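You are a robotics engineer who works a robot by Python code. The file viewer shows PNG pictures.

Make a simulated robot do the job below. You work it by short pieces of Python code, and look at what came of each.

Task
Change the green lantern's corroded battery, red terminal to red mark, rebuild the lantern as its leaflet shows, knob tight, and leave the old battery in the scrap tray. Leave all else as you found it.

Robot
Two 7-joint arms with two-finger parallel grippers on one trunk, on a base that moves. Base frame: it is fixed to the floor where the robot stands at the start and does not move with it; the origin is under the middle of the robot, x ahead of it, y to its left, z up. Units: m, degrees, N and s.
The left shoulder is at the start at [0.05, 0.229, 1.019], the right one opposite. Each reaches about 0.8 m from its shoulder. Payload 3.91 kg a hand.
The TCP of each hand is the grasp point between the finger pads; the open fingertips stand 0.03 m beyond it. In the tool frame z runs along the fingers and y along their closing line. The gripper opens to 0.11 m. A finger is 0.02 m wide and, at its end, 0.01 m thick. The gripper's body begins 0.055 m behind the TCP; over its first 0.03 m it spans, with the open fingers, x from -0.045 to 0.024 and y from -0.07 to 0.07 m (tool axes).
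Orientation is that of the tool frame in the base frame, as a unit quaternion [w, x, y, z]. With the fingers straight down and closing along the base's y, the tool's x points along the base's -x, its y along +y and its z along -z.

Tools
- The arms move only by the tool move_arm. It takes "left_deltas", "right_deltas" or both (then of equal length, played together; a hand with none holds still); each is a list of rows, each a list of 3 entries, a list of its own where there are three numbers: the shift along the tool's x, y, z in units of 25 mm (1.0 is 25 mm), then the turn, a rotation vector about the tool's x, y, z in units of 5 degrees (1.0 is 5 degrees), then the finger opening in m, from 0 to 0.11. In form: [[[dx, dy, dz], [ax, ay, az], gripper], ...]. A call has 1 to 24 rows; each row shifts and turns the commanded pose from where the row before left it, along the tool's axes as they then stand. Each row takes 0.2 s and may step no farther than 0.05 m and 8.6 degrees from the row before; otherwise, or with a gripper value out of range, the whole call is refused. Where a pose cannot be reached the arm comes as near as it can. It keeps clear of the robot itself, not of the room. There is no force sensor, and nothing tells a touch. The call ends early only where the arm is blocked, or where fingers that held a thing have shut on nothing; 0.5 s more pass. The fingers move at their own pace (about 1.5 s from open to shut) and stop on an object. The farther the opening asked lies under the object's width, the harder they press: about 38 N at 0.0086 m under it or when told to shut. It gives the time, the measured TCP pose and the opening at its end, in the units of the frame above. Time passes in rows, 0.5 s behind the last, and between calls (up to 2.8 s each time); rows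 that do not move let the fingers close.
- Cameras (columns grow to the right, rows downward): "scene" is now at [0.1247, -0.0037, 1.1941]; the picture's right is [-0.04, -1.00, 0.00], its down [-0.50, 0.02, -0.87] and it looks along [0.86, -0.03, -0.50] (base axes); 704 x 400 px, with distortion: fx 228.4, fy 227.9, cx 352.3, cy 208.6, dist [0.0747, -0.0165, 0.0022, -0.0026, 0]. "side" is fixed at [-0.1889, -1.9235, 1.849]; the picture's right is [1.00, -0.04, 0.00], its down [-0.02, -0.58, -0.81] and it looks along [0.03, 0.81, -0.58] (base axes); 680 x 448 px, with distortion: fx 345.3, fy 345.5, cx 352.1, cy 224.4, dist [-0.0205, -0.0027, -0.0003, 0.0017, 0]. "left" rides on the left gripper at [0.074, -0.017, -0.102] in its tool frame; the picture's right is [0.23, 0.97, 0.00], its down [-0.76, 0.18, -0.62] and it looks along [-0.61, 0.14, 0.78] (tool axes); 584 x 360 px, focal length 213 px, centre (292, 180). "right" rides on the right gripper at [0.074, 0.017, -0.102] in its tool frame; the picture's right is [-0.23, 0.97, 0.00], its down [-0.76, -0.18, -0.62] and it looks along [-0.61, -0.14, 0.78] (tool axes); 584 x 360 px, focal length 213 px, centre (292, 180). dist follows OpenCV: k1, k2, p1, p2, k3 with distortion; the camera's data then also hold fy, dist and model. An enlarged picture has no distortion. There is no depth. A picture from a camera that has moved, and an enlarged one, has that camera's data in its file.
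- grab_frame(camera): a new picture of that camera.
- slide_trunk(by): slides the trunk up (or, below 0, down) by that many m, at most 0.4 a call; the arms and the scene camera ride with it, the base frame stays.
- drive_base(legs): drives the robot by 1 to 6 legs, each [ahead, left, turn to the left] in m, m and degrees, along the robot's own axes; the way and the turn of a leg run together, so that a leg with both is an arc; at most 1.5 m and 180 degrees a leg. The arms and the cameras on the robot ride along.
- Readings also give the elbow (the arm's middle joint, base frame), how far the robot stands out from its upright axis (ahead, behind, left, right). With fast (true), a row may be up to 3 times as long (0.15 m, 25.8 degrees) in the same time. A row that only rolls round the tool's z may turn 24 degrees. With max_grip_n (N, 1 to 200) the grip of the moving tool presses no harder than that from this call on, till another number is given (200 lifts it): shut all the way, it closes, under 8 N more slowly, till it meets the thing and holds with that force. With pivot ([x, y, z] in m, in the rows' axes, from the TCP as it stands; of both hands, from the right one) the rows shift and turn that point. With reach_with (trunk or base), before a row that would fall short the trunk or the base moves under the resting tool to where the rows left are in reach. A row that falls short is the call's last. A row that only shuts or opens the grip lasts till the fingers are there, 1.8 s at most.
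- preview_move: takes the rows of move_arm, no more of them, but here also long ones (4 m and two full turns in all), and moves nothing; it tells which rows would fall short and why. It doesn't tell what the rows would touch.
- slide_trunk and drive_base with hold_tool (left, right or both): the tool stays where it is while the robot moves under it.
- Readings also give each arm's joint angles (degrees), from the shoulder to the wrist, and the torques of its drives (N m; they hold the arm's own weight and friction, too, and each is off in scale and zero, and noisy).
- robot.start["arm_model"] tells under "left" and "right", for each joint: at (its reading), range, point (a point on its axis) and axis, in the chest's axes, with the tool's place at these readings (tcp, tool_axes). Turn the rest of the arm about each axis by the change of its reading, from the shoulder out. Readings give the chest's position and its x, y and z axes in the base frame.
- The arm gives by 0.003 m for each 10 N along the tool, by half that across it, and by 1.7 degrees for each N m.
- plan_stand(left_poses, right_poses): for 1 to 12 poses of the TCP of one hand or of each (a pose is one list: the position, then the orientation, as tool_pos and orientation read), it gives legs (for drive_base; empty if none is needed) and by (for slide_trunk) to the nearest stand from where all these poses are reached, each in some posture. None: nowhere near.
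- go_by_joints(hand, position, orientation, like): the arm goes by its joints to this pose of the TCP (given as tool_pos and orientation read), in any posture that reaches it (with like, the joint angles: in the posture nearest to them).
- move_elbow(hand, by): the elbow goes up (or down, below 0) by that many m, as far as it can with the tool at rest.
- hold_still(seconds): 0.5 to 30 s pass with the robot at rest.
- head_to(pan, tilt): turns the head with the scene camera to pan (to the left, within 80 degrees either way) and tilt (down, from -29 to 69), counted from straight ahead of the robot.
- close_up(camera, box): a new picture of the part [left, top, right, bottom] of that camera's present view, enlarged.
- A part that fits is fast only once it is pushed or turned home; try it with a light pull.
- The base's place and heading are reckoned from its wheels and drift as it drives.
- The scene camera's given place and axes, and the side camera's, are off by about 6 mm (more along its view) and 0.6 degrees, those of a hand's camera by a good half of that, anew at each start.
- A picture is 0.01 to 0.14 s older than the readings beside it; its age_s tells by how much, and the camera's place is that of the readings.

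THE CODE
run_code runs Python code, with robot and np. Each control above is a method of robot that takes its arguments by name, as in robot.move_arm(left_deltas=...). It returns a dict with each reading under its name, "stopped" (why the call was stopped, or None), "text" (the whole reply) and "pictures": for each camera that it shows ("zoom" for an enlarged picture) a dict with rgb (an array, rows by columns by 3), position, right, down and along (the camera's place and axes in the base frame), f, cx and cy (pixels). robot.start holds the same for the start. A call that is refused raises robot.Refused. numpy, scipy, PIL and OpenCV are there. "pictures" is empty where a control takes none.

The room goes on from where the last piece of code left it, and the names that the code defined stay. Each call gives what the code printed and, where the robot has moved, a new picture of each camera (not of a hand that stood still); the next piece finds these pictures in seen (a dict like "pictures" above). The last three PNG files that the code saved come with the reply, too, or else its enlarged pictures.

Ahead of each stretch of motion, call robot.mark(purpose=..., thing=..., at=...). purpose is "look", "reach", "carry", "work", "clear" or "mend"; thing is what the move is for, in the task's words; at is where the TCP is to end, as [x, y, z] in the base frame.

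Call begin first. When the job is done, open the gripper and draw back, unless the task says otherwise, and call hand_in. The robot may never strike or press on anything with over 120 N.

Request:
begin()

```text
The code runs in /workdir/runs/start0.
time: 0.0
left_tool_pos: [0.395, 0.135, 0.9522]
left_orientation: [0.0, 0.0, 1.0, 0.0]
left_opening: 0.1099
left_joint angles: [86.4, 35.3, -62.0, 111.4, 97.0, -115.2, 76.9]
left_joint torques: [12.98, -0.13, 3.76, -0.37, 0.02, -0.05, -0.06]
left_elbow: [0.3122, 0.3936, 1.0091]
right_tool_pos: [0.3313, -0.1166, 1.019]
right_orientation: [-0.001, 0.001, 1.0, 0.0]
right_opening: 0.1099
right_joint angles: [100.1, 33.7, -62.4, 115.8, -66.0, 115.2, -90.4]
right_joint torques: [14.22, -0.52, 5.02, -0.69, -0.07, -0.02, -0.01]
right_elbow: [0.3107, -0.3837, 1.0749]
trunk travel left (down, up): [-0.239, 0.264]
robot x, y, heading: [-0.0021, 0.0015, 0.5]
stands out: [0.439, 0.295, 0.463, 0.455]
chest position: [-0.0007, 0.0003, 1.0196]
chest axes: [[1.0, 0.0, 0.0], [0.0, 1.0, 0.0], [0.0, 0.0, 1.0]]
head pan, tilt: [-2.2, 30.0]
at 0 s; pictures: scene, right, left, side
```

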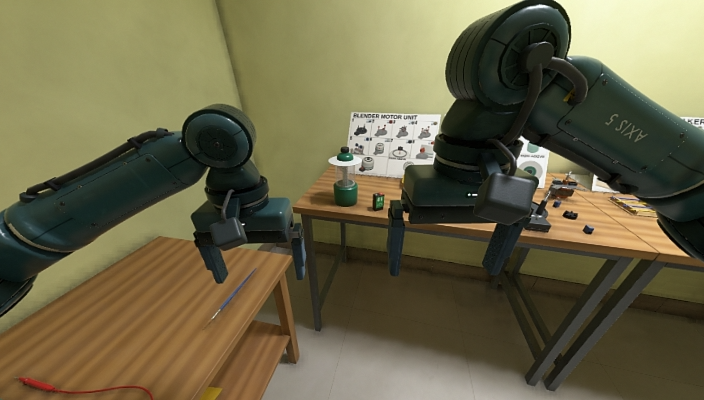

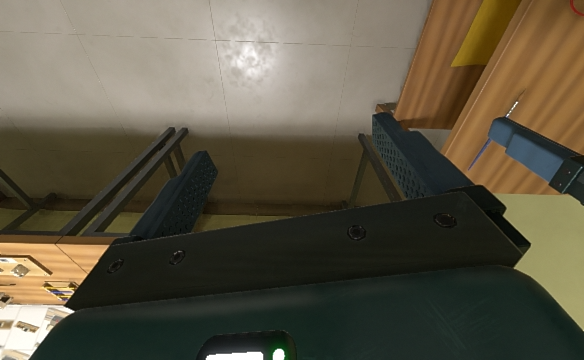

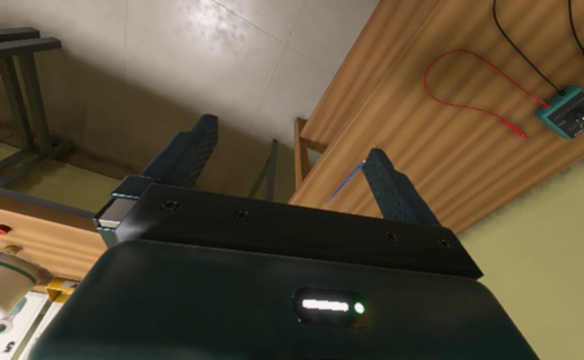

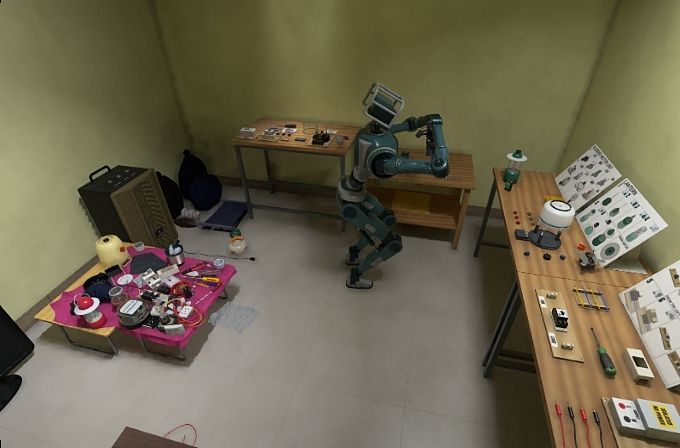

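```python
print(robot.start.keys())
print(robot.start['arm_model'])
r=robot.close_up(camera='side',box=[480,130,680,290])
r=robot.close_up(camera='scene',box=[300,110,440,220])
r=robot.close_up(camera='side',box=[570,170,680,270])
print(r['text'])
```

```text
dict_keys(['stopped', 'text', 'time', 'left_tool_pos', 'left_orientation', 'left_opening', 'left_joint angles', 'left_joint torques', 'left_elbow', 'right_tool_pos', 'right_orientation', 'right_opening', 'right_joint angles', 'right_joint torques', 'right_elbow', 'trunk travel left (down, up)', 'robot x, y, heading', 'stands out', 'chest position', 'chest axes', 'head pan, tilt', 'pictures', 'arm_model'])
{'left': {'at': [86.36, 35.34, -61.98, 111.36, 97.02, -115.17, 76.85], 'range': [[-66.0, 170.0], [-23.0, 147.0], [-147.0, 147.0], [2.0, 144.0], [-164.0, 164.0], [-115.0, 115.0], [-172.0, 172.0]], 'point': [[0.05, 0.1646, 0.0], [0.05, 0.229, 0.0], [0.1257, 0.2828, -0.0048], [0.3132, 0.3939, -0.0073], [0.352, 0.3148, 0.0357], [0.394, 0.135, 0.1225], [0.394, 0.135, 0.0675]], 'axis': [[0.0, -1.0, 0.0], [0.0635, 0.0, 0.998], [-0.8141, -0.5784, 0.0518], [0.2151, -0.3832, -0.8983], [-0.2058, 0.8814, -0.4252], [-0.9738, -0.2274, -0.0001], [0.0, 0.0, 1.0]], 'slides': [False, False, False, False, False, False, False], 'tcp': [0.394, 0.135, -0.0675], 'tool_axes': [[-1.0, 0.0001, 0.0], [0.0001, 1.0, 0.0], [0.0, 0.0, -1.0]]}, 'right': {'at': [100.07, 33.73, -62.36, 115.84, -66.04, 115.16, -90.39], 'range': [[-66.0, 170.0], [-23.0, 147.0], [-147.0, 147.0], [2.0, 144.0], [-164.0, 164.0], [-115.0, 115.0], [-172.0, 172.0]], 'point': [[0.05, -0.1646, 0.0], [0.05, -0.229, 0.0], [0.1262, -0.2806, 0.0135], [0.3119, -0.3864, 0.0559], [0.3307, -0.3031, 0.1041], [0.332, -0.1184, 0.1908], [0.332, -0.1184, 0.1358]], 'axis': [[0.0, -1.0, 0.0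], [0.1749, 0.0, -0.9846], [0.8188, -0.5553, 0.1454], [-0.4086, -0.3859, 0.8271], [0.006, 0.9051, 0.4252], [-1.0, 0.0066, 0.0], [0.0, 0.0, -1.0]], 'slides': [False, False, False, False, False, False, False], 'tcp': [0.332, -0.1184, 0.0008], 'tool_axes': [[-1.0, -0.0001, 0.0], [-0.0001, 1.0, 0.0], [0.0, 0.0, -1.0]]}}
4.41 times; it has an f, cx and cy of its own
at 0 s; pictures: 002_zoom.png, 003_zoom.png, 004_zoom.png
```

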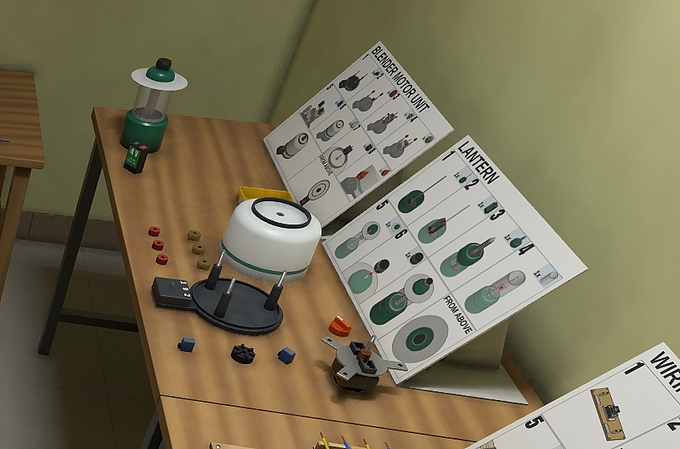

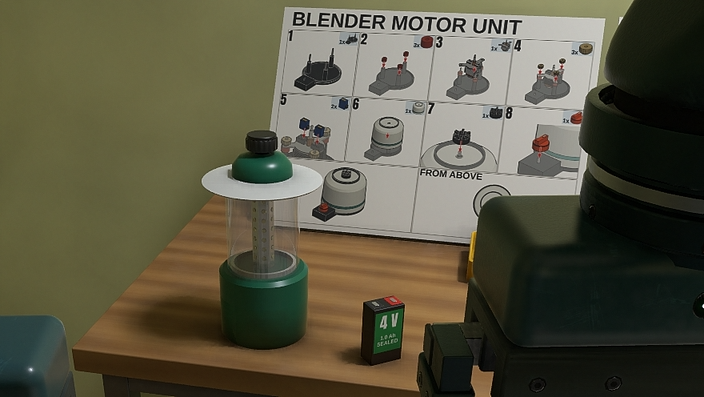

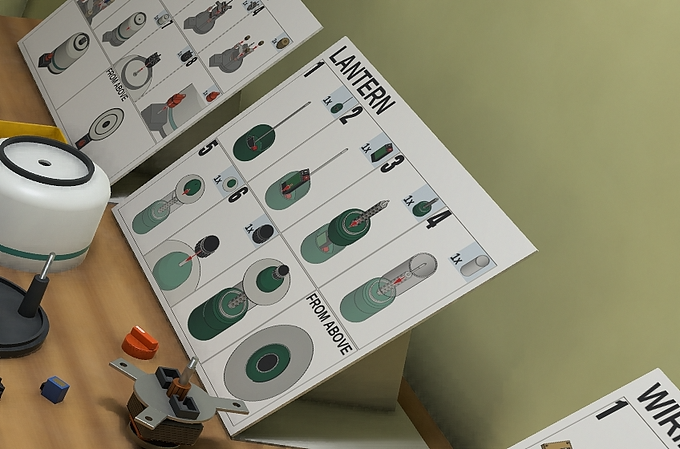

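```python
import cv2
from PIL import Image
from scipy.spatial.transform import Rotation as Rot
def ray(p,u,v):
    f=p['f']; fy=p.get('fy',f)
    if p.get('dist') is not None:
        K=np.array([[f,0,p['cx']],[0,fy,p['cy']],[0,0,1.]])
        x,y=cv2.undistortPointsIter(np.array([[[u,v]]],float),K,np.array(p['dist'],float),None,None,(3,100,1e-9))[0,0]
    else:
        x=(u-p['cx'])/f; y=(v-p['cy'])/fy
    d=np.array(p['right'])*x+np.array(p['down'])*y+np.array(p['along'])
    return np.array(p['position'],float), d/np.linalg.norm(d)
def onz(p,u,v,z):
    o,d=ray(p,u,v); return o+d*(z-o[2])/d[2]
def tri(*obs):
    A=np.zeros((3,3));b=np.zeros(3);rs=[]
    for p,u,v in obs:
        o,d=ray(p,u,v); M=np.eye(3)-np.outer(d,d); A+=M;b+=M@o;rs.append((o,M))
    X=np.linalg.solve(A,b)
    return X,[round(float(np.linalg.norm(M@(X-o))),4) for o,M in rs]
def proj(p,X):
    X=np.atleast_2d(np.array(X,float))-np.array(p['position'])
    R=np.array([p['right'],p['down'],p['along']])
    c=X@R.T
    f=p['f']; fy=p.get('fy',f)
    if p.get('dist') is not None:
        K=np.array([[f,0,p['cx']],[0,fy,p['cy']],[0,0,1.]])
        return cv2.projectPoints(c,np.zeros(3),np.zeros(3),K,np.array(p['dist'],float))[0].reshape(-1,2)
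    return np.c_[c[:,0]/c[:,2]*f+p['cx'],c[:,1]/c[:,2]*fy+p['cy']]
def zoom(cam,box):
    return robot.close_up(camera=cam,box=[int(b) for b in box])['pictures']['zoom']
np.set_printoptions(precision=4,suppress=True)
z1=zoom('side',[478,140,560,200])
z2=zoom('scene',[300,140,420,215])
z3=zoom('side',[590,175,660,235])
for z in (z1,z2): print({k:v for k,v in z.items() if k!='rgb'}, z['rgb'].shape)
print({k:v for k,v in robot.start['pictures']['scene'].items() if k!='rgb'})
```

```text
{'position': array([-0.1889, -1.9235,  1.849 ]), 'right': array([ 0.9992, -0.0404,  0.    ]), 'down': array([-0.0236, -0.5822, -0.8127]), 'along': array([ 0.0329,  0.812 , -0.5827]), 'f': 2564.9, 'cx': -904.9, 'cy': 630.5, 'age_s': 0.041} (449, 680, 3)
{'position': array([ 0.1247, -0.0037,  1.1941]), 'right': array([-0.0389, -0.9992,  0.    ]), 'down': array([-0.5003,  0.0195, -0.8656]), 'along': array([ 0.865 , -0.0336, -0.5007]), 'f': 1210.5, 'cx': 310.9, 'cy': 362.8, 'age_s': 0.042} (397, 704, 3)
{'position': array([ 0.1247, -0.0037,  1.1941]), 'right': array([-0.0389, -0.9992,  0.    ]), 'down': array([-0.5003,  0.0195, -0.8656]), 'along': array([ 0.865 , -0.0336, -0.5007]), 'f': 228.4, 'cx': 352.3, 'cy': 208.6, 'fy': 227.9, 'dist': array([ 0.0747, -0.0165,  0.0022, -0.0026,  0.    ]), 'model': 'radial', 'age_s': 0.042}
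at 0 s; pictures: 005_zoom.png, 006_zoom.png, 007_zoom.png
```

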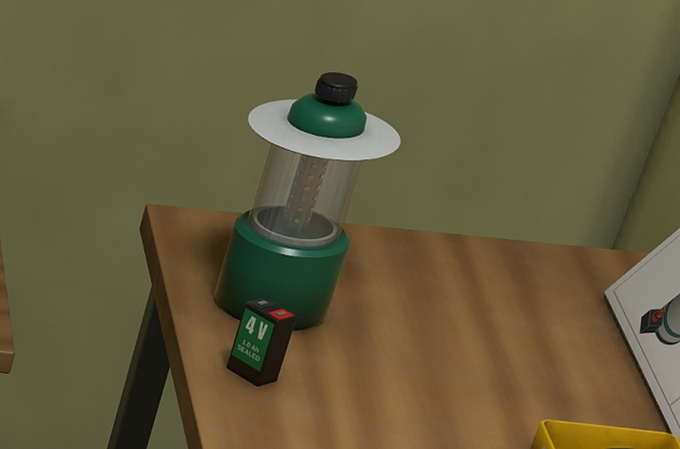

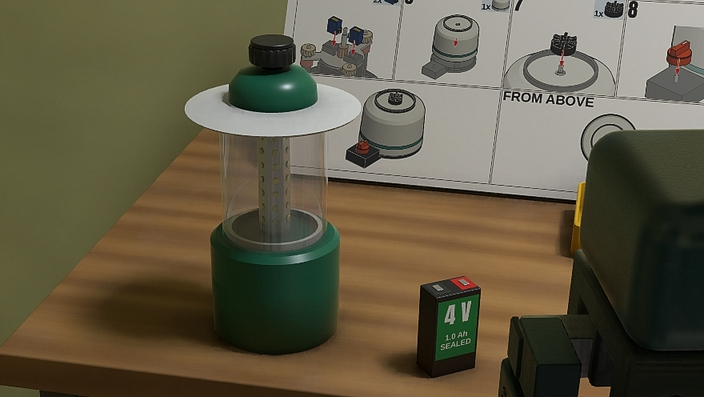

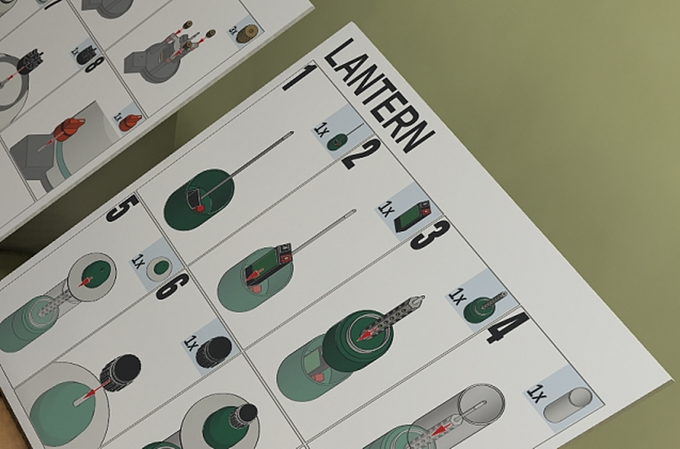

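```python
print('knob top',tri((z1,337,80),(z2,272,41)))
print('batt red',tri((z1,281,314),(z2,461,282)))
print('batt grey',tri((z1,262,302),(z2,437,287)))
print('batt bottom corner',tri((z1,259,386),(z2,475,367)))
print('batt bottom corner2',tri((z1,226,367),(z2,433,377)))
S=robot.start['pictures']['scene'];D=robot.start['pictures']['side']
zs=zoom('scene',[270,150,410,230])
print('table corner',tri((z1,147,204),(S,291,207)))
zd=zoom('side',[470,130,650,290])
zl=zoom('side',[330,100,530,300])
```

```text
knob top (array([ 0.9004, -0.0073,  0.99  ]), [0.0059, 0.0059])
batt red (array([ 0.8416, -0.1297,  0.844 ]), [0.0048, 0.0048])
batt grey (array([ 0.8325, -0.1124,  0.8455]), [0.0052, 0.0052])
batt bottom corner (array([ 0.834 , -0.1418,  0.7839]), [0.0054, 0.0054])
batt bottom corner2 (array([ 0.8189, -0.1113,  0.785 ]), [0.0049, 0.0049])
table corner (array([0.8691, 0.1938, 0.7815]), [0.0056, 0.0056])
at 0 s; pictures: 008_zoom.png, 009_zoom.png, 010_zoom.png
```

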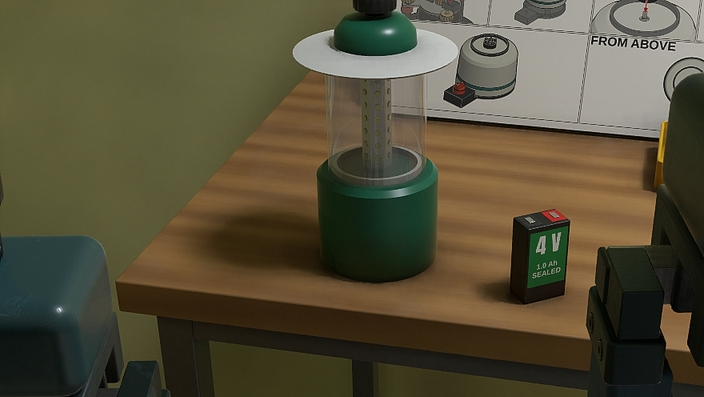

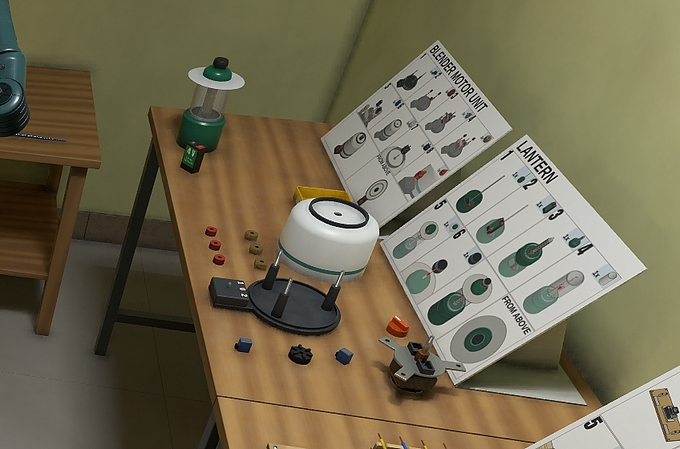

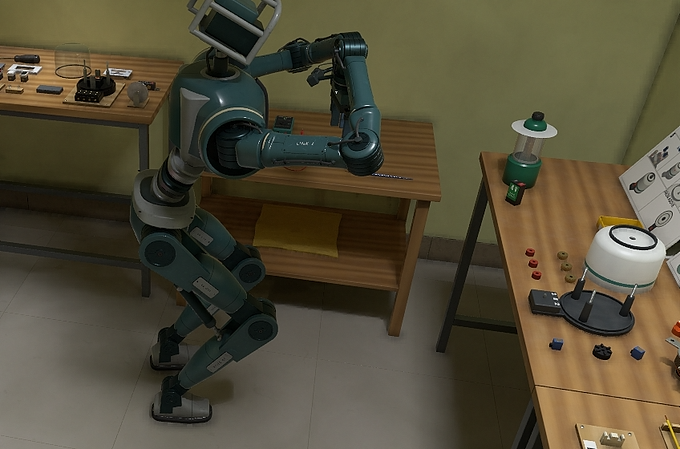

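```python
for n,(u,v) in dict(corner=(151,107),edge=(217,397),backleft=(322,126),tray_a=(297,186),tray_b=(347,190),red1=(211,232),red3=(218,260),bl=(293,305),blswitch=(230,295),lant=(199,140),batt=(189,168),leafL=(321,137),leafR=(368,235)).items():
    print(n,onz(zd,u,v,0.78))
print(onz(zs,117,281,0.78),onz(zs,590,337,0.78),onz(zs,310,72,0.78))
# low table
print('low table corner',tri((zl,441,196),(S,291,256)), tri((zl,399,335),(S,295,362)))
print('legs', tri((zl,440,351),(S,318,331)))
def topdown(p,z,x0,x1,y0,y1,res=0.002):
    xs=np.arange(x1,x0,-res);ys=np.arange(y1,y0,-res)
    X,Y=np.meshgrid(xs,ys,indexing='ij')
    P=np.c_[X.ravel(),Y.ravel(),np.full(X.size,z)]
    uv=proj(p,P).reshape(X.shape+(2,)).astype(np.float32)
    im=cv2.remap(np.ascontiguousarray(p['rgb']),uv[...,0],uv[...,1],cv2.INTER_CUBIC)
    g=0.1 if x1-x0>0.35 else 0.02
    for x in np.arange(np.ceil(x0/g)*g,x1,g):
        r=int(round((x1-x)/res)); cv2.line(im,(0,r),(12,r),(255,255,0),1); cv2.putText(im,'%.2f'%x,(13,r+4),0,0.35,(255,255,0),1)
        for y in np.arange(np.ceil(y0/g)*g,y1,g):
            c=int(round((y1-y)/res)); cv2.circle(im,(c,r),1,(0,255,255),-1)
    for y in np.arange(np.ceil(y0/g)*g,y1,g):
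        c=int(round((y1-y)/res)); cv2.line(im,(c,0),(c,12),(255,255,0),1); cv2.putText(im,'%.2f'%y,(c-15,24),0,0.35,(255,255,0),1)
    return im
Image.fromarray(topdown(zd,0.78,0.3,1.5,-1.0,0.4)).save('td.png')
Image.fromarray(topdown(zl,0.55,-0.5,1.2,-0.5,1.1,0.0025)).save('td2.png')
```

```text
corner [0.8769 0.2017 0.78  ]
edge [ 0.5937 -0.8289  0.78  ]
backleft [1.2504 0.0844 0.78  ]
tray_a [ 1.0506 -0.1881  0.78  ]
tray_b [ 1.15   -0.2088  0.78  ]
red1 [ 0.7876 -0.3575  0.78  ]
red3 [ 0.7596 -0.4541  0.78  ]
bl [ 0.8348 -0.5984  0.78  ]
blswitch [ 0.7337 -0.5645  0.78  ]
lant [0.9249 0.0267 0.78  ]
batt [ 0.8481 -0.1017  0.78  ]
leafL [1.219  0.0297 0.78  ]
leafR [ 1.098 -0.381  0.78 ]
[0.8623 0.1854 0.78  ] [ 0.7719 -0.1509  0.78  ] [1.321  0.0603 0.78  ]
low table corner (array([0.7763, 0.1948, 0.6272]), [0.0042, 0.0042]) (array([0.7544, 0.2429, 0.0084]), [0.0142, 0.0142])
legs (array([0.8854, 0.1487, 0.011 ]), [0.0053, 0.0053])
at 0 s; pictures: td.png, td2.png
```

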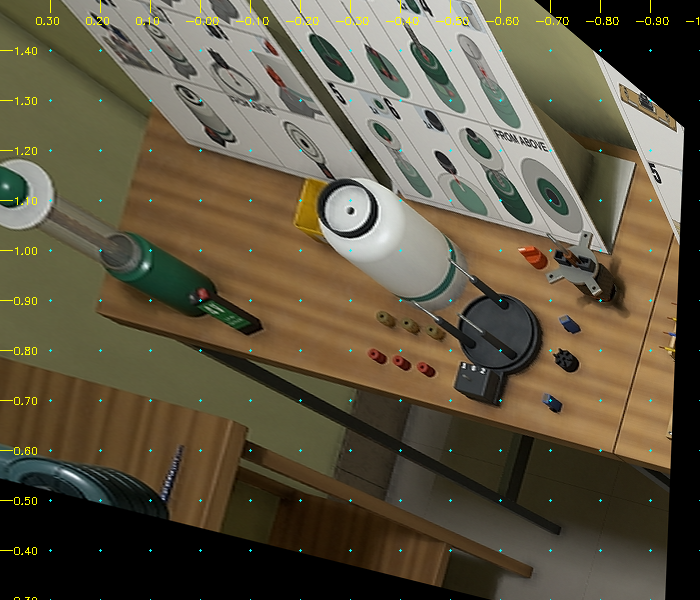

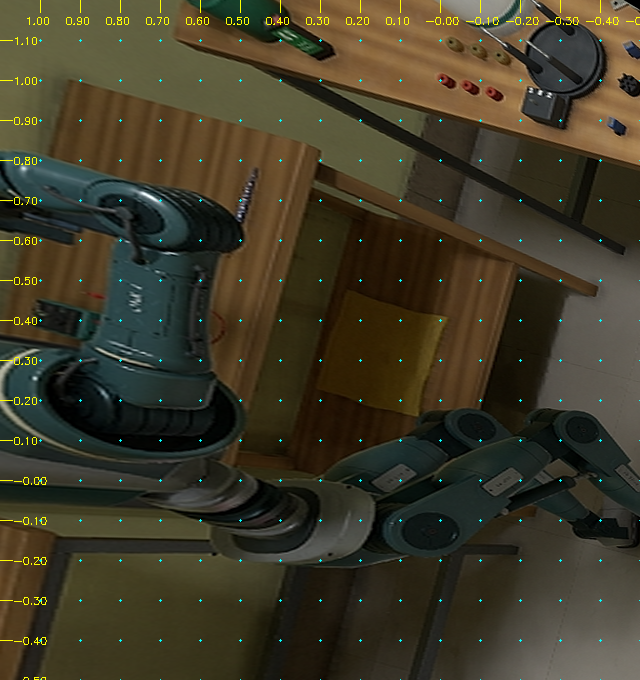

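```python
zL=zoom('side',[572,172,672,268])
print(zL['f'])
def big(p,box,s=3,name='c.png'):
    im=Image.fromarray(p['rgb']).crop(box); im=im.resize((int(im.width*s),int(im.height*s)),Image.LANCZOS); im.save(name)
def rect(p,q,W,H,name):
    M=cv2.getPerspectiveTransform(np.float32(q),np.float32([[0,0],[W,0],[W,H],[0,H]]))
    im=cv2.warpPerspective(np.ascontiguousarray(p['rgb']),M,(W,H),flags=cv2.INTER_LANCZOS4); Image.fromarray(im).save(name)
def xfer(pa,pb,u,v):
    o,d=ray(pa,u,v); return proj(pb,o+d)[0]
q=[(528,135),(647,272),(456,385),(378,240)]
za=zoom('side',[572,180,650,238])
rect(za,[xfer(zd,za,*a) for a in q],1400,1050,'leaf.png')
im=z2['rgb'].astype(float); im=np.clip((im/255)**0.55*255,0,255).astype(np.uint8)
big({'rgb':im},(170,20,380,370),3,'lan.png')
```

```text
1587.3
at 0 s; pictures: leaf.png, lan.png
```

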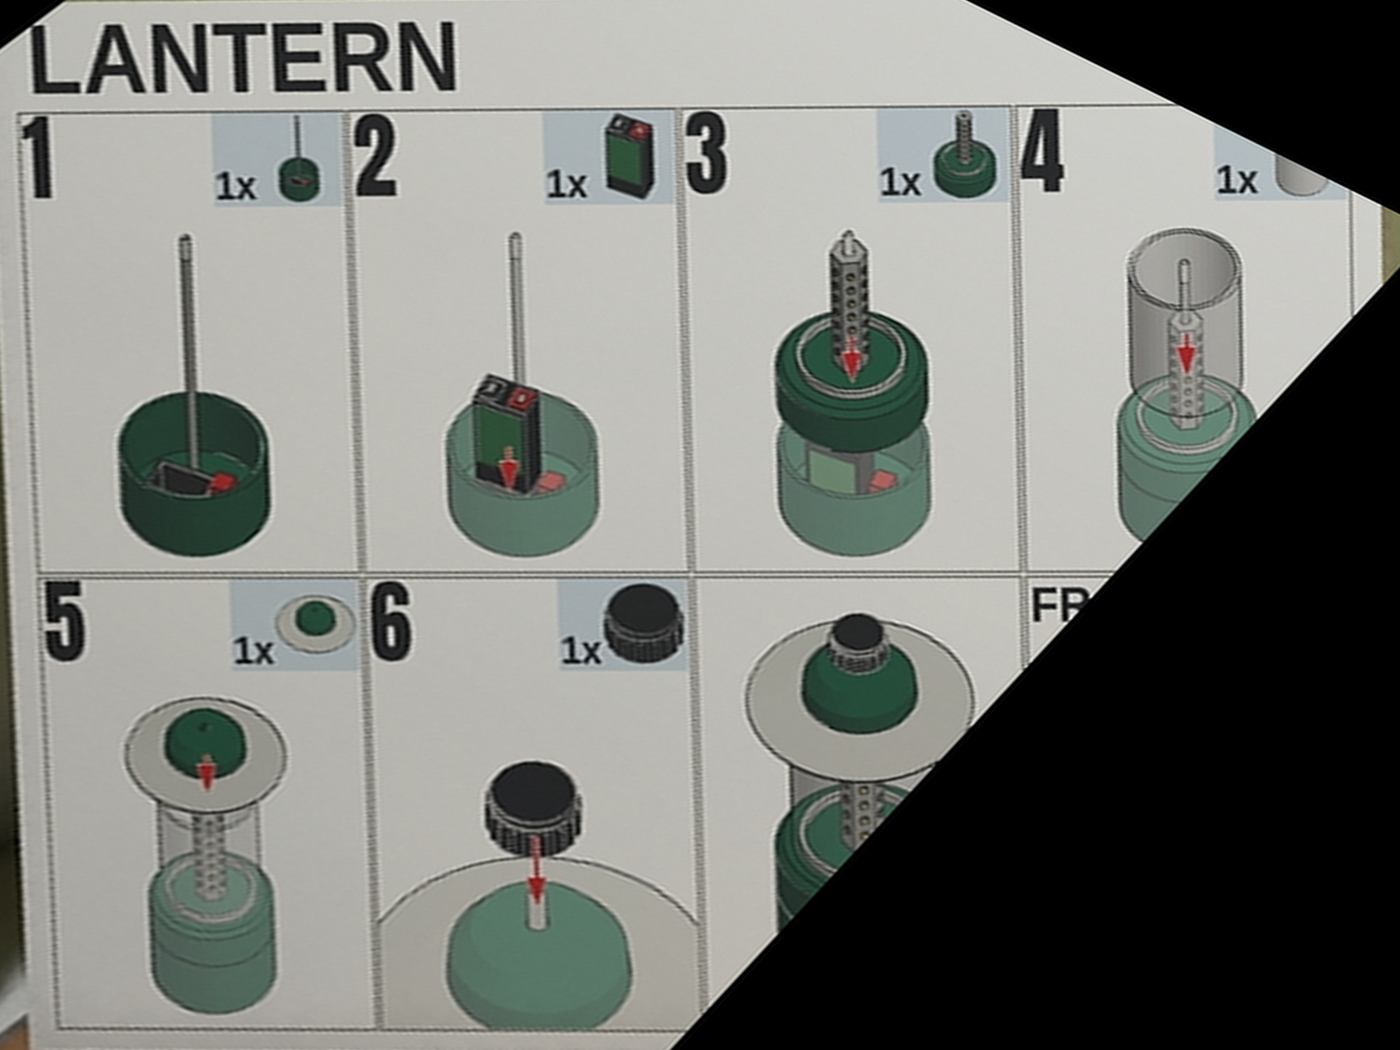

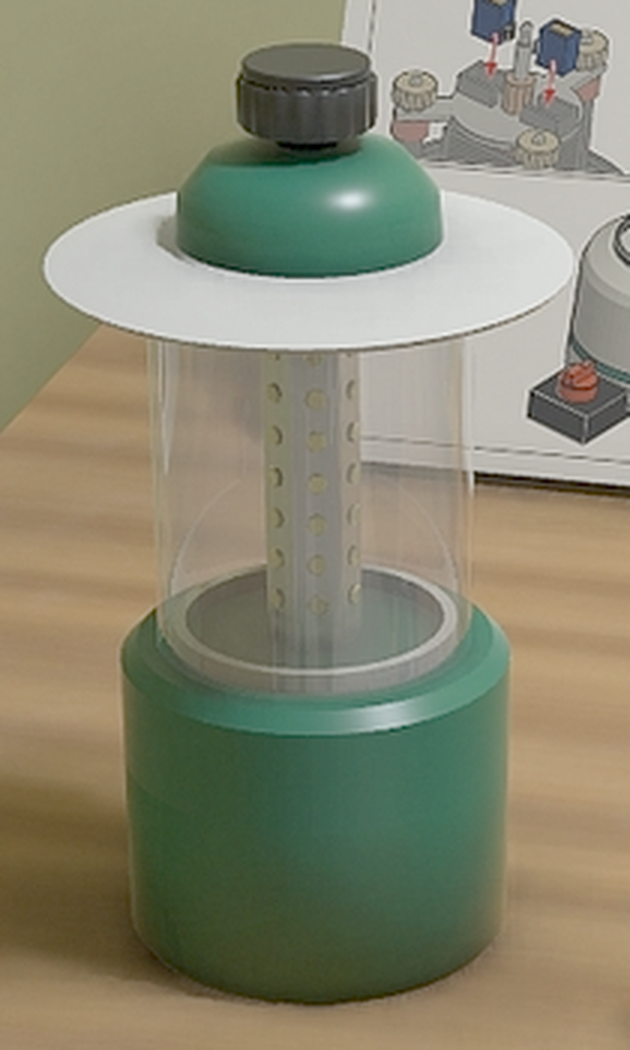

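```python
from scipy.optimize import least_squares
print('feet',onz(zl,180,420,0.0),onz(zl,172,368,0.0),onz(zl,210,416,0.0),onz(zl,152,416,0.0))
AM=robot.start['arm_model']
def fk(h,q,full=False):
    m=AM[h]; R=np.eye(3);t=np.zeros(3);pts=[]
    for i in range(7):
        a=np.array(m['axis'][i]);a=a/np.linalg.norm(a);p=np.array(m['point'][i])
        pts.append(R@p+t)
        Ri=Rot.from_rotvec(a*np.radians(q[i]-m['at'][i])).as_matrix()
        t=R@(p-Ri@p)+t;R=R@Ri
    P=R@np.array(m['tcp'])+t; Rt=R@np.array(m['tool_axes']).T
    return (P,Rt,pts) if full else (P,Rt)
def ik(h,P,R,q0=None,w=0.0002):
    m=AM[h];rg=np.array(m['range']);q0=np.clip(np.array(m['at'] if q0 is None else q0,float),rg[:,0]+1.1,rg[:,1]-1.1)
    mid=rg.mean(1);hw=(rg[:,1]-rg[:,0])/2
    def f(q):
        p,r=fk(h,q)
        return np.r_[(p-P)*10,Rot.from_matrix(r@R.T).as_rotvec()*2,(q-q0)*w*0.3,0.01*((q-mid)/hw)**5]
    s=least_squares(f,q0,bounds=(rg[:,0]+1,rg[:,1]-1),max_nfev=60)
    e=f(s.x); return s.x,np.linalg.norm(e[:3])/10,np.degrees(np.linalg.norm(e[3:6])/2)
def Rz(a): return Rot.from_euler('z',a,degrees=True).as_matrix()
def Ry(a): return Rot.from_euler('y',a,degrees=True).as_matrix()
RD=np.diag([-1.,1,-1])
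def down(yaw): return Rz(yaw)@RD   # camera toward heading yaw+180
def side(head,pitch,camup=True):
    z=np.array([np.cos(np.radians(head))*np.cos(np.radians(pitch)),np.sin(np.radians(head))*np.cos(np.radians(pitch)),-np.sin(np.radians(pitch))])
    y=np.array([-np.sin(np.radians(head)),np.cos(np.radians(head)),0])*(-1 if camup else 1)
    return np.c_[np.cross(y,z),y,z]
TH=-15.4
def T(u,v,z): return Rz(TH)@np.array([u,v,z])
def test(h,P,R,st,q0=None):
    c=np.array([st[0],st[1],st[3]]);Rc=Rz(st[2])
    q,e,a=ik(h,Rc.T@(P-c),Rc.T@R,q0)
    el=fk(h,q,True)[2][3]
    return np.round(q).astype(int).tolist(),round(e,4),round(a,1),'elb',np.round(el,2)
for u,zc in ((0.40,1.12),(0.44,1.18)):
    s=T(u,0.12,0); st=(s[0],s[1],TH,zc); print(st)
    for hd in (-10,-30,-50,-70):
        print(' hold',hd,test('left',T(0.87,0.233,0.81),side(TH+hd,22),st,[20,30,-20,90,0,0,0]),test('left',T(0.87,0.233,0.81),side(TH+hd,22),st))
    for n,P in dict(knob=(0.87,0.233,1.0),hi=(0.87,0.233,1.11),p1=(1.04,0.36,0.81),p2=(1.04,0.22,0.89),p2h=(1.04,0.22,1.11),p3=(0.96,0.1,0.81),tray=(1.1,0.03,0.86)).items():
        print(' ',n,test('right',T(*P),down(TH+30),st))
```

```text
feet [-0.0681 -0.1406  0.    ] [-0.0823  0.1125  0.    ] [ 0.0319 -0.1266  0.    ] [-0.1594 -0.1188  0.    ]
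(np.float64(0.4175048957920611), np.float64(0.009469001513369685), -15.4, 1.12)
 hold -10 ([29, 41, -70, 117, -25, -60, -101], np.float64(0.0), np.float64(0.0), 'elb', array([ 0.17,  0.42, -0.21])) ([21, 38, -61, 117, 155, 57, 72], np.float64(0.0), np.float64(0.0), 'elb', array([ 0.15,  0.41, -0.23]))
 hold -30 ([38, 51, -78, 115, -21, -35, -100], np.float64(0.0), np.float64(0.0), 'elb', array([ 0.18,  0.46, -0.16])) ([55, 52, -99, 115, 153, 40, 97], np.float64(0.0), np.float64(0.0), 'elb', array([ 0.22,  0.46, -0.12]))
 hold -50 ([12, 41, -36, 108, -115, 26, -27], np.float64(0.0), np.float64(0.0), 'elb', array([ 0.11,  0.43, -0.23])) ([4, 31, -22, 108, 65, -37, 143], np.float64(0.0), np.float64(0.0), 'elb', array([ 0.09,  0.38, -0.27]))
 hold -70 ([28, 47, -50, 97, -67, 34, -70], np.float64(0.0), np.float64(0.0), 'elb', array([ 0.17,  0.45, -0.19])) ([26, 46, -47, 97, 110, -37, 112], np.float64(0.0), np.float64(0.0), 'elb', array([ 0.16,  0.44, -0.2 ]))
  knob ([102, -9, -94, 61, -77, 91, -140], np.float64(0.0), np.float64(0.0), 'elb', array([ 0.35, -0.16,  0.06]))
  hi ([115, -13, -94, 50, -65, 99, -147], np.float64(0.0), np.float64(0.0), 'elb', array([ 0.32, -0.14,  0.13]))
  p1 ([76, -22, -90, 27, -102, 59, -159], np.float64(0.0952), np.float64(22.0), 'elb', array([ 0.32, -0.09, -0.07]))
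  p2 ([86, -22, -93, 15, -91, 77, -171], np.float64(0.0356), np.float64(9.6), 'elb', array([ 0.33, -0.09, -0.02]))
  p2h ([107, -21, -82, 14, -90, 93, -171], np.float64(0.0471), np.float64(13.0), 'elb', array([ 0.32, -0.1 ,  0.08]))
  p3 ([80, 4, -96, 53, -94, 78, -160], np.float64(0.0), np.float64(0.0), 'elb', array([ 0.36, -0.23, -0.06]))
  tray ([86, 2, -101, 33, -90, 72, -171], np.float64(0.0382), np.float64(13.1), 'elb', array([ 0.36, -0.22, -0.03]))
(np.float64(0.4560687119614255), np.float64(-0.0011532431861026621), -15.4, 1.18)
 hold -10 ([15, 38, -66, 112, -39, -55, -97], np.float64(0.0), np.float64(0.0), 'elb', array([ 0.12,  0.41, -0.24])) ([8, 35, -57, 112, 140, 51, 77], np.float64(0.0), np.float64(0.0), 'elb', array([ 0.1 ,  0.39, -0.26]))
 hold -30 ([23, 49, -72, 111, -37, -32, -94], np.float64(0.0), np.float64(0.0), 'elb', array([ 0.14,  0.45, -0.2 ])) ([32, 50, -84, 111, 140, 36, 95], np.float64(0.0), np.float64(0.0), 'elb', array([ 0.17,  0.45, -0.18]))
 hold -50 ([3, 41, -38, 106, -109, 17, -39], np.float64(0.0), np.float64(0.0), 'elb', array([ 0.08,  0.42, -0.24])) ([34, 54, -80, 106, 121, 8, 109], np.float64(0.0), np.float64(0.0), 'elb', array([ 0.16,  0.47, -0.16]))
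 hold -70 ([18, 46, -48, 95, -64, 32, -81], np.float64(0.0), np.float64(0.0), 'elb', array([ 0.13,  0.44, -0.21])) ([17, 45, -47, 95, 114, -33, 99], np.float64(0.0), np.float64(0.0), 'elb', array([ 0.13,  0.44, -0.22]))
  knob ([95, -6, -95, 74, -83, 86, -131], np.float64(0.0), np.float64(0.0), 'elb', array([ 0.36, -0.18,  0.03]))
  hi ([110, -7, -93, 69, -70, 92, -134], np.float64(0.0), np.float64(0.0), 'elb', array([ 0.34, -0.17,  0.1 ]))
  p1 ([69, -22, -90, 29, -108, 57, -156], np.float64(0.0874), np.float64(19.8), 'elb', array([ 0.31, -0.09, -0.1 ]))
  p2 ([79, -22, -90, 17, -97, 76, -171], np.float64(0.0212), np.float64(5.6), 'elb', array([ 0.33, -0.09, -0.05]))
  p2h ([103, -22, -90, 16, -83, 94, -171], np.float64(0.0225), np.float64(6.1), 'elb', array([ 0.32, -0.09,  0.06]))
  p3 ([74, 7, -99, 61, -99, 73, -153], np.float64(0.0), np.float64(0.0), 'elb', array([ 0.35, -0.25, -0.09]))
  tray ([81, 3, -102, 36, -90, 70, -171], np.float64(0.0245), np.float64(8.8), 'elb', array([ 0.36, -0.23, -0.05]))
at 0 s; pictures: none, as the robot has not moved
```

```python
for u,v,hd,zc in ((0.47,0.10,-3,1.19),(0.47,0.08,2,1.19)):
    s=T(u,v,0); st=(s[0],s[1],hd,zc); print(np.array(st))
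    for h in (-60,-75,-90):
        print(' hold',h,test('left',T(0.87,0.233,0.81),side(h,22),st))
    for n,P in dict(knob=(0.87,0.233,1.0),hi=(0.87,0.233,1.11),p2=(1.04,0.22,0.89),p2h=(1.04,0.22,1.11),p2l=(1.04,0.25,0.82),p3=(0.96,0.1,0.81),p4=(0.92,-0.03,0.81),tray=(1.1,0.03,0.86)).items():
        print(' ',n,test('right',T(*P),down(0),st))
    for p in (25,45):
        print(' batt',p,test('right',np.array([0.837,-0.121,0.835]),side(28,p),st,[20,30,-40,110,-100,30,-100]))
        for h in (-10,30,70,110,150):
            print(' in',h,p,test('right',np.array([0.9,-0.007,0.84]),side(h,p),st,[20,30,-40,110,-100,30,-100]))
```

```text
[ 0.4797 -0.0284 -3.      1.19  ]
 hold -60 ([43, 45, -92, 102, 125, 10, 106], np.float64(0.0), np.float64(0.0), 'elb', array([ 0.21,  0.43, -0.17]))
 hold -75 ([22, 39, -57, 95, 106, -27, 107], np.float64(0.0), np.float64(0.0), 'elb', array([ 0.15,  0.41, -0.23]))
 hold -90 ([26, 35, -54, 86, 113, -47, 94], np.float64(0.0), np.float64(0.0), 'elb', array([ 0.18,  0.39, -0.23]))
  knob ([95, 7, -96, 90, -85, 84, -101], np.float64(0.0), np.float64(0.0), 'elb', array([ 0.36, -0.25,  0.03]))
  hi ([111, 7, -95, 86, -69, 89, -105], np.float64(0.0), np.float64(0.0), 'elb', array([ 0.34, -0.25,  0.11]))
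  p2 ([80, -3, -94, 39, -94, 80, -140], np.float64(0.0), np.float64(0.0), 'elb', array([ 0.35, -0.19, -0.06]))
  p2h ([104, -3, -97, 39, -75, 96, -141], np.float64(0.0), np.float64(0.0), 'elb', array([ 0.35, -0.19,  0.07]))
  p2l ([71, -20, -90, 8, -99, 72, -154], np.float64(0.0059), np.float64(1.5), 'elb', array([ 0.32, -0.1 , -0.09]))
  p3 ([71, 25, -97, 83, -106, 73, -122], np.float64(0.0), np.float64(0.0), 'elb', array([ 0.32, -0.34, -0.1 ]))
  p4 ([67, 50, -96, 104, -111, 71, -125], np.float64(0.0), np.float64(0.0), 'elb', array([ 0.25, -0.45, -0.09]))
  tray ([77, 22, -93, 51, -94, 76, -154], np.float64(0.0), np.float64(0.0), 'elb', array([ 0.34, -0.33, -0.07]))
 batt 25 ([10, 45, -66, 123, -32, -41, -112], np.float64(0.0), np.float64(0.0), 'elb', array([ 0.1 , -0.44, -0.23]))
 in -10 25 ([5, -5, -57, 94, -58, -72, -112], np.float64(0.0), np.float64(0.0), 'elb', array([ 0.09, -0.19, -0.31]))
 in 30 25 ([24, 23, -73, 107, -22, -47, -119], np.float64(0.0), np.float64(0.0), 'elb', array([ 0.18, -0.33, -0.26]))
 in 70 25 ([17, 21, -45, 98, -112, 41, -46], np.float64(0.0), np.float64(0.0), 'elb', array([ 0.15, -0.33, -0.28]))
 in 110 25 ([39, 15, -55, 69, -75, 73, -87], np.float64(0.0), np.float64(0.0), 'elb', array([ 0.25, -0.3 , -0.23]))
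 in 150 25 ([62, -14, -80, 8, -62, 109, -131], np.float64(0.0042), np.float64(1.1), 'elb', array([ 0.31, -0.13, -0.14]))
 batt 45 ([-15, 10, -19, 126, -163, 64, -11], np.float64(0.0076), np.float64(5.4), 'elb', array([-0.01, -0.28, -0.3 ]))
 in -10 45 ([11, -7, -53, 98, -34, -86, -123], np.float64(0.0), np.float64(0.0), 'elb', array([ 0.12, -0.18, -0.3 ]))
 in 30 45 ([88, 8, -131, 108, -163, 54, 109], np.float64(0.0014), np.float64(1.2), 'elb', array([ 0.36, -0.26, -0.02]))
 in 70 45 ([28, 21, -54, 101, -130, 58, -21], np.float64(0.0), np.float64(0.0), 'elb', array([ 0.2 , -0.32, -0.25]))
 in 110 45 ([46, 17, -63, 79, -92, 71, -69], np.float64(0.0), np.float64(0.0), 'elb', array([ 0.27, -0.3 , -0.2 ]))
 in 150 45 ([63, 2, -82, 48, -72, 91, -110], np.float64(0.0), np.float64(0.0), 'elb', array([ 0.33, -0.22, -0.14]))
[ 0.4744 -0.0477  2.      1.19  ]
 hold -60 ([13, 32, -47, 98, 77, -24, 130], np.float64(0.0), np.float64(0.0), 'elb', array([ 0.12,  0.38, -0.26]))
 hold -75 ([24, 34, -54, 90, 106, -34, 104], np.float64(0.0), np.float64(0.0), 'elb', array([ 0.17,  0.39, -0.24]))
 hold -90 ([29, 30, -54, 80, 112, -53, 92], np.float64(0.0), np.float64(0.0), 'elb', array([ 0.19,  0.37, -0.24]))
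  knob ([95, 10, -96, 91, -85, 84, -98], np.float64(0.0), np.float64(0.0), 'elb', array([ 0.36, -0.26,  0.03]))
  hi ([111, 10, -96, 87, -69, 89, -102], np.float64(0.0), np.float64(0.0), 'elb', array([ 0.34, -0.26,  0.11]))
  p2 ([80, 2, -94, 45, -94, 80, -135], np.float64(0.0), np.float64(0.0), 'elb', array([ 0.36, -0.22, -0.06]))
  p2h ([105, 2, -99, 45, -74, 95, -136], np.float64(0.0), np.float64(0.0), 'elb', array([ 0.35, -0.22,  0.08]))
  p2l ([72, -17, -91, 8, -97, 73, -152], np.float64(0.0019), np.float64(0.5), 'elb', array([ 0.33, -0.12, -0.09]))
  p3 ([70, 29, -96, 86, -107, 73, -118], np.float64(0.0), np.float64(0.0), 'elb', array([ 0.31, -0.36, -0.1 ]))
  p4 ([65, 54, -95, 107, -112, 71, -120], np.float64(0.0), np.float64(0.0), 'elb', array([ 0.23, -0.47, -0.09]))
  tray ([77, 29, -93, 57, -95, 76, -149], np.float64(0.0), np.float64(0.0), 'elb', array([ 0.32, -0.36, -0.07]))
 batt 25 ([4, 44, -61, 124, -34, -44, -112], np.float64(0.0), np.float64(0.0), 'elb', array([ 0.08, -0.43, -0.23]))
 in -10 25 ([5, -5, -55, 93, -59, -75, -110], np.float64(0.0), np.float64(0.0), 'elb', array([ 0.09, -0.18, -0.3 ]))
 in 30 25 ([21, 23, -69, 108, -25, -49, -119], np.float64(0.0), np.float64(0.0), 'elb', array([ 0.16, -0.33, -0.27]))
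 in 70 25 ([13, 20, -40, 100, -117, 41, -43], np.float64(0.0), np.float64(0.0), 'elb', array([ 0.13, -0.33, -0.28]))
 in 110 25 ([37, 19, -52, 72, -76, 70, -85], np.float64(0.0), np.float64(0.0), 'elb', array([ 0.24, -0.31, -0.23]))
 in 150 25 ([61, -9, -77, 14, -62, 107, -127], np.float64(0.0001), np.float64(0.0), 'elb', array([ 0.32, -0.16, -0.14]))
 batt 45 ([-26, -22, -1, 127, -163, 64, -47], np.float64(0.0099), np.float64(7.0), 'elb', array([-0.06, -0.11, -0.27]))
 in -10 45 ([10, -7, -51, 98, -36, -87, -122], np.float64(0.0), np.float64(0.0), 'elb', array([ 0.12, -0.17, -0.3 ]))
 in 30 45 ([94, 3, -138, 109, -163, 55, 122], np.float64(0.0008), np.float64(0.6), 'elb', array([ 0.36, -0.23,  0.01]))
 in 70 45 ([26, 22, -51, 103, -134, 58, -17], np.float64(0.0), np.float64(0.0), 'elb', array([ 0.19, -0.33, -0.26]))
 in 110 45 ([44, 20, -61, 82, -93, 69, -66], np.float64(0.0), np.float64(0.0), 'elb', array([ 0.26, -0.32, -0.21]))
 in 150 45 ([62, 6, -80, 52, -73, 90, -107], np.float64(0.0), np.float64(0.0), 'elb', array([ 0.32, -0.24, -0.14]))
at 0 s; pictures: none, as the robot has not moved
```

```python
robot.mark(purpose='reach',thing='green lantern',at=[0.81,-0.16,1.19])
r=robot.slide_trunk(by=0.17); print(r['stopped'])
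r=robot.drive_base(legs=[[0.475,-0.04,0]]); print(r['stopped'])
r=robot.head_to(pan=0,tilt=55); print(r['text'])
```

```text
None
None
time: 7.1
left_tool_pos: [0.867, 0.0886, 1.122]
left_orientation: [0.001, 0.007, 1.0, 0.0]
left_opening: 0.1099
left_joint angles: [86.5, 35.3, -62.1, 111.3, 97.1, -115.1, 76.8]
left_joint torques: [13.22, -0.25, 3.71, -0.33, 0.0, -0.04, 0.0]
left_elbow: [0.791, 0.3497, 1.1845]
right_tool_pos: [0.801, -0.1644, 1.19]
right_orientation: [0.0, 0.006, 1.0, 0.0]
right_opening: 0.1099
right_joint angles: [100.1, 33.7, -62.4, 115.8, -66.0, 115.2, -90.4]
right_joint torques: [13.94, -0.65, 4.89, -0.86, -0.08, 0.0, -0.01]
right_elbow: [0.7759, -0.4319, 1.2448]
trunk travel left (down, up): [-0.409, 0.094]
robot x, y, heading: [0.4732, -0.0419, -0.8]
stands out: [0.439, 0.295, 0.463, 0.455]
chest position: [0.4714, -0.0426, 1.1885]
chest axes: [[0.9999, -0.013, 0.0], [0.013, 0.9999, 0.0], [0.0, 0.0, 1.0]]
head pan, tilt: [0.0, 55.0]
at 7 s; pictures: scene, right, left, side
```

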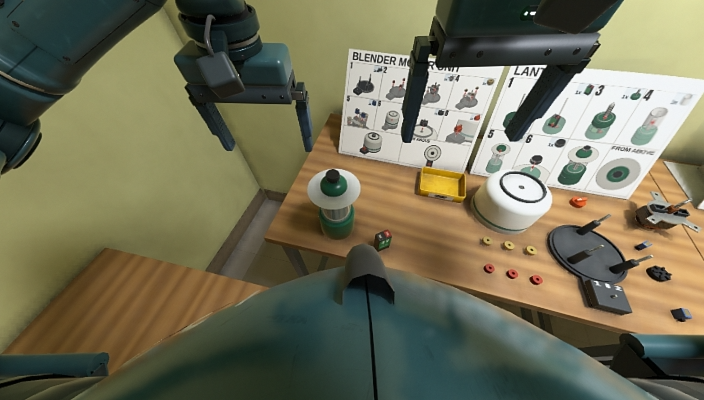

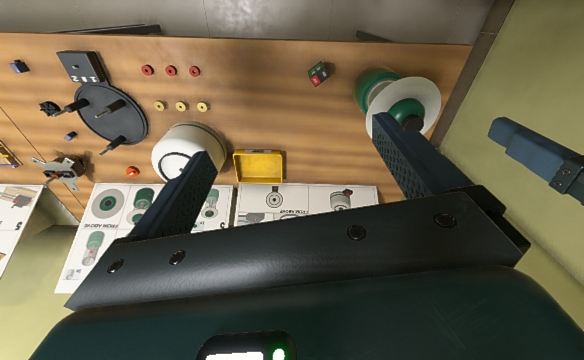

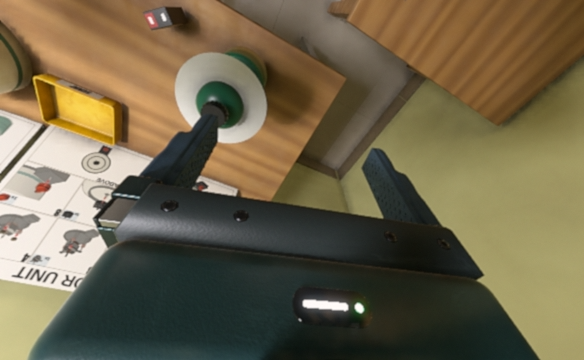

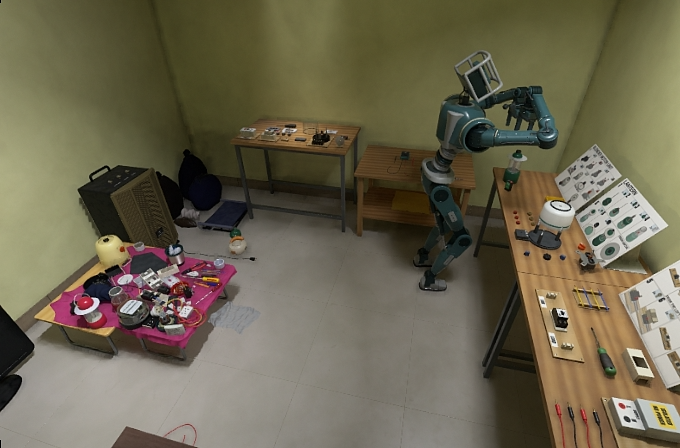

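```python
R0=r; P0=dict(seen)
sA=zoom('scene',[280,160,420,258])
sB=zoom('scene',[400,150,560,290])
sC=zoom('scene',[470,60,704,205])
```

```text
at 7 s; pictures: 017_zoom.png, 018_zoom.png, 019_zoom.png
```

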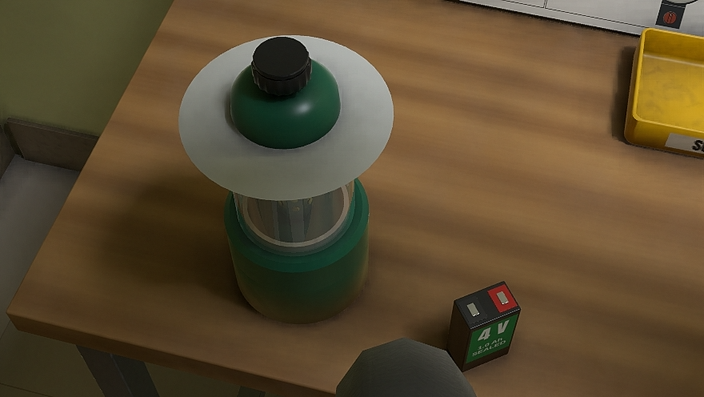

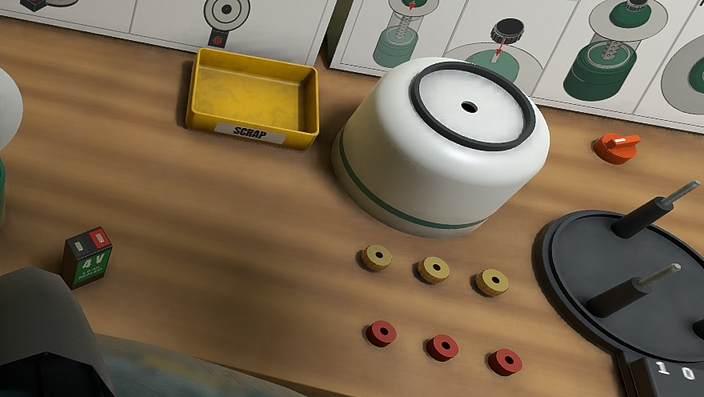

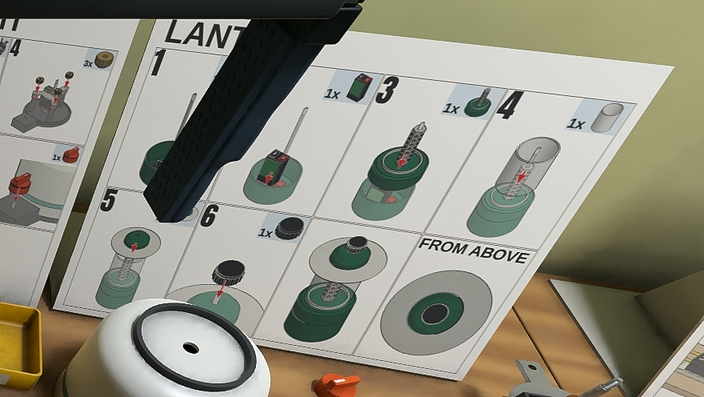

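```python
rA=zoom('right',[295,35,485,150])
lA=zoom('left',[125,0,355,150])
rB=zoom('right',[125,55,300,190])
```

```text
at 7 s; pictures: 020_zoom.png, 021_zoom.png, 022_zoom.png
```

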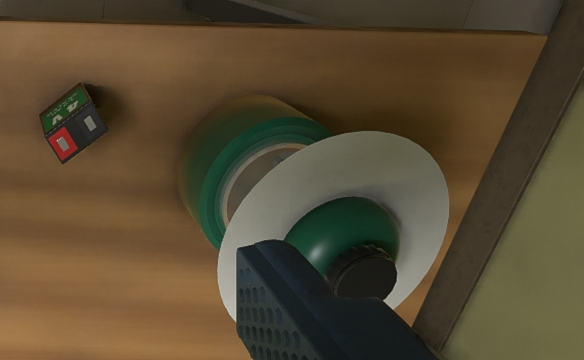

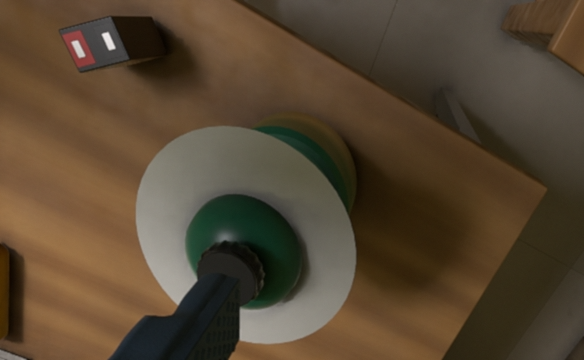

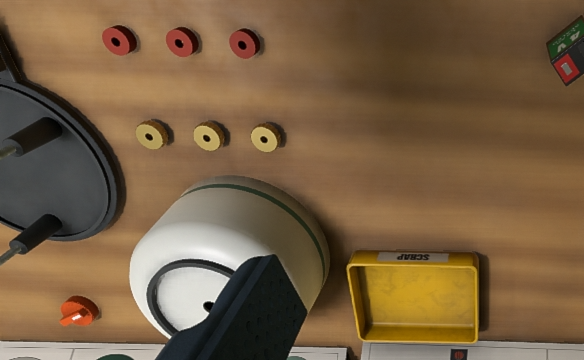

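```python
def q2R(q): return Rot.from_quat([q[1],q[2],q[3],q[0]]).as_matrix()
def R2q(R):
    q=Rot.from_matrix(R).as_quat(); return [float(q[3]),float(q[0]),float(q[1]),float(q[2])]
def pose(r,h): return np.array(r[h+'_tool_pos'],float),q2R(r[h+'_orientation'])
print(R0['right_orientation'],R0['right_tool_pos'],R0['right_joint angles'])
def mark(p,pts,col=(255,0,0),im=None):
    im=np.ascontiguousarray(p['rgb']).copy() if im is None else im
    for u,v in proj(p,pts):
        if abs(u)<5000 and abs(v)<5000: cv2.circle(im,(int(round(u)),int(round(v))),1,col,-1)
    return im
def gam(im,g=0.6): return np.clip((im/255.)**g*255,0,255).astype(np.uint8)
def tips(r,h):
    P,R=pose(r,h);o=r[h+'_opening']/2
    return np.array([P+R@np.array([x,s*(o+t),0.03]) for s in(-1,1) for x in(-.01,.01) for t in (0,0.01)])
rF1=zoom('right',[150,135,247,195]);rF2=zoom('right',[345,100,442,160])
lF1=zoom('left',[150,100,247,160]);lF2=zoom('left',[335,135,432,195])
sF1=zoom('scene',[205,105,322,171]);sF2=zoom('scene',[395,90,535,168])
Image.fromarray(np.vstack([np.hstack([gam(mark(p,tips(R0,'right'))) for p in (rF1,rF2)]),np.hstack([gam(mark(p,tips(R0,'left'))) for p in (lF1,lF2)])])).save('f.png')
Image.fromarray(np.vstack([gam(mark(sF1,tips(R0,'left'))),gam(mark(sF2,tips(R0,'right')))])).save('f2.png')
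for h,p in (('right',rF1),('left',lF1)):
    P,R=pose(R0,h); print(R.T@(p['position']-P),R.T@p['right'],R.T@p['down'],R.T@p['along'],p['f'],p['cx'],p['cy'])
```

```text
[0.0, 0.006, 1.0, 0.0] [0.801, -0.1644, 1.19] [100.1, 33.7, -62.4, 115.8, -66.0, 115.2, -90.4]
[ 0.0733  0.0162 -0.103 ] [-0.229   0.9734  0.0008] [-0.7609 -0.1785 -0.6237] [-0.6071 -0.1435  0.7816] 1275.5 853.0 270.0
[ 0.0737 -0.0183 -0.1023] [ 0.228   0.9736 -0.0013] [-0.7627  0.1779 -0.6218] [-0.6051  0.1428  0.7832] 1275.5 853.0 480.0
at 7 s; pictures: f.png, f2.png
```

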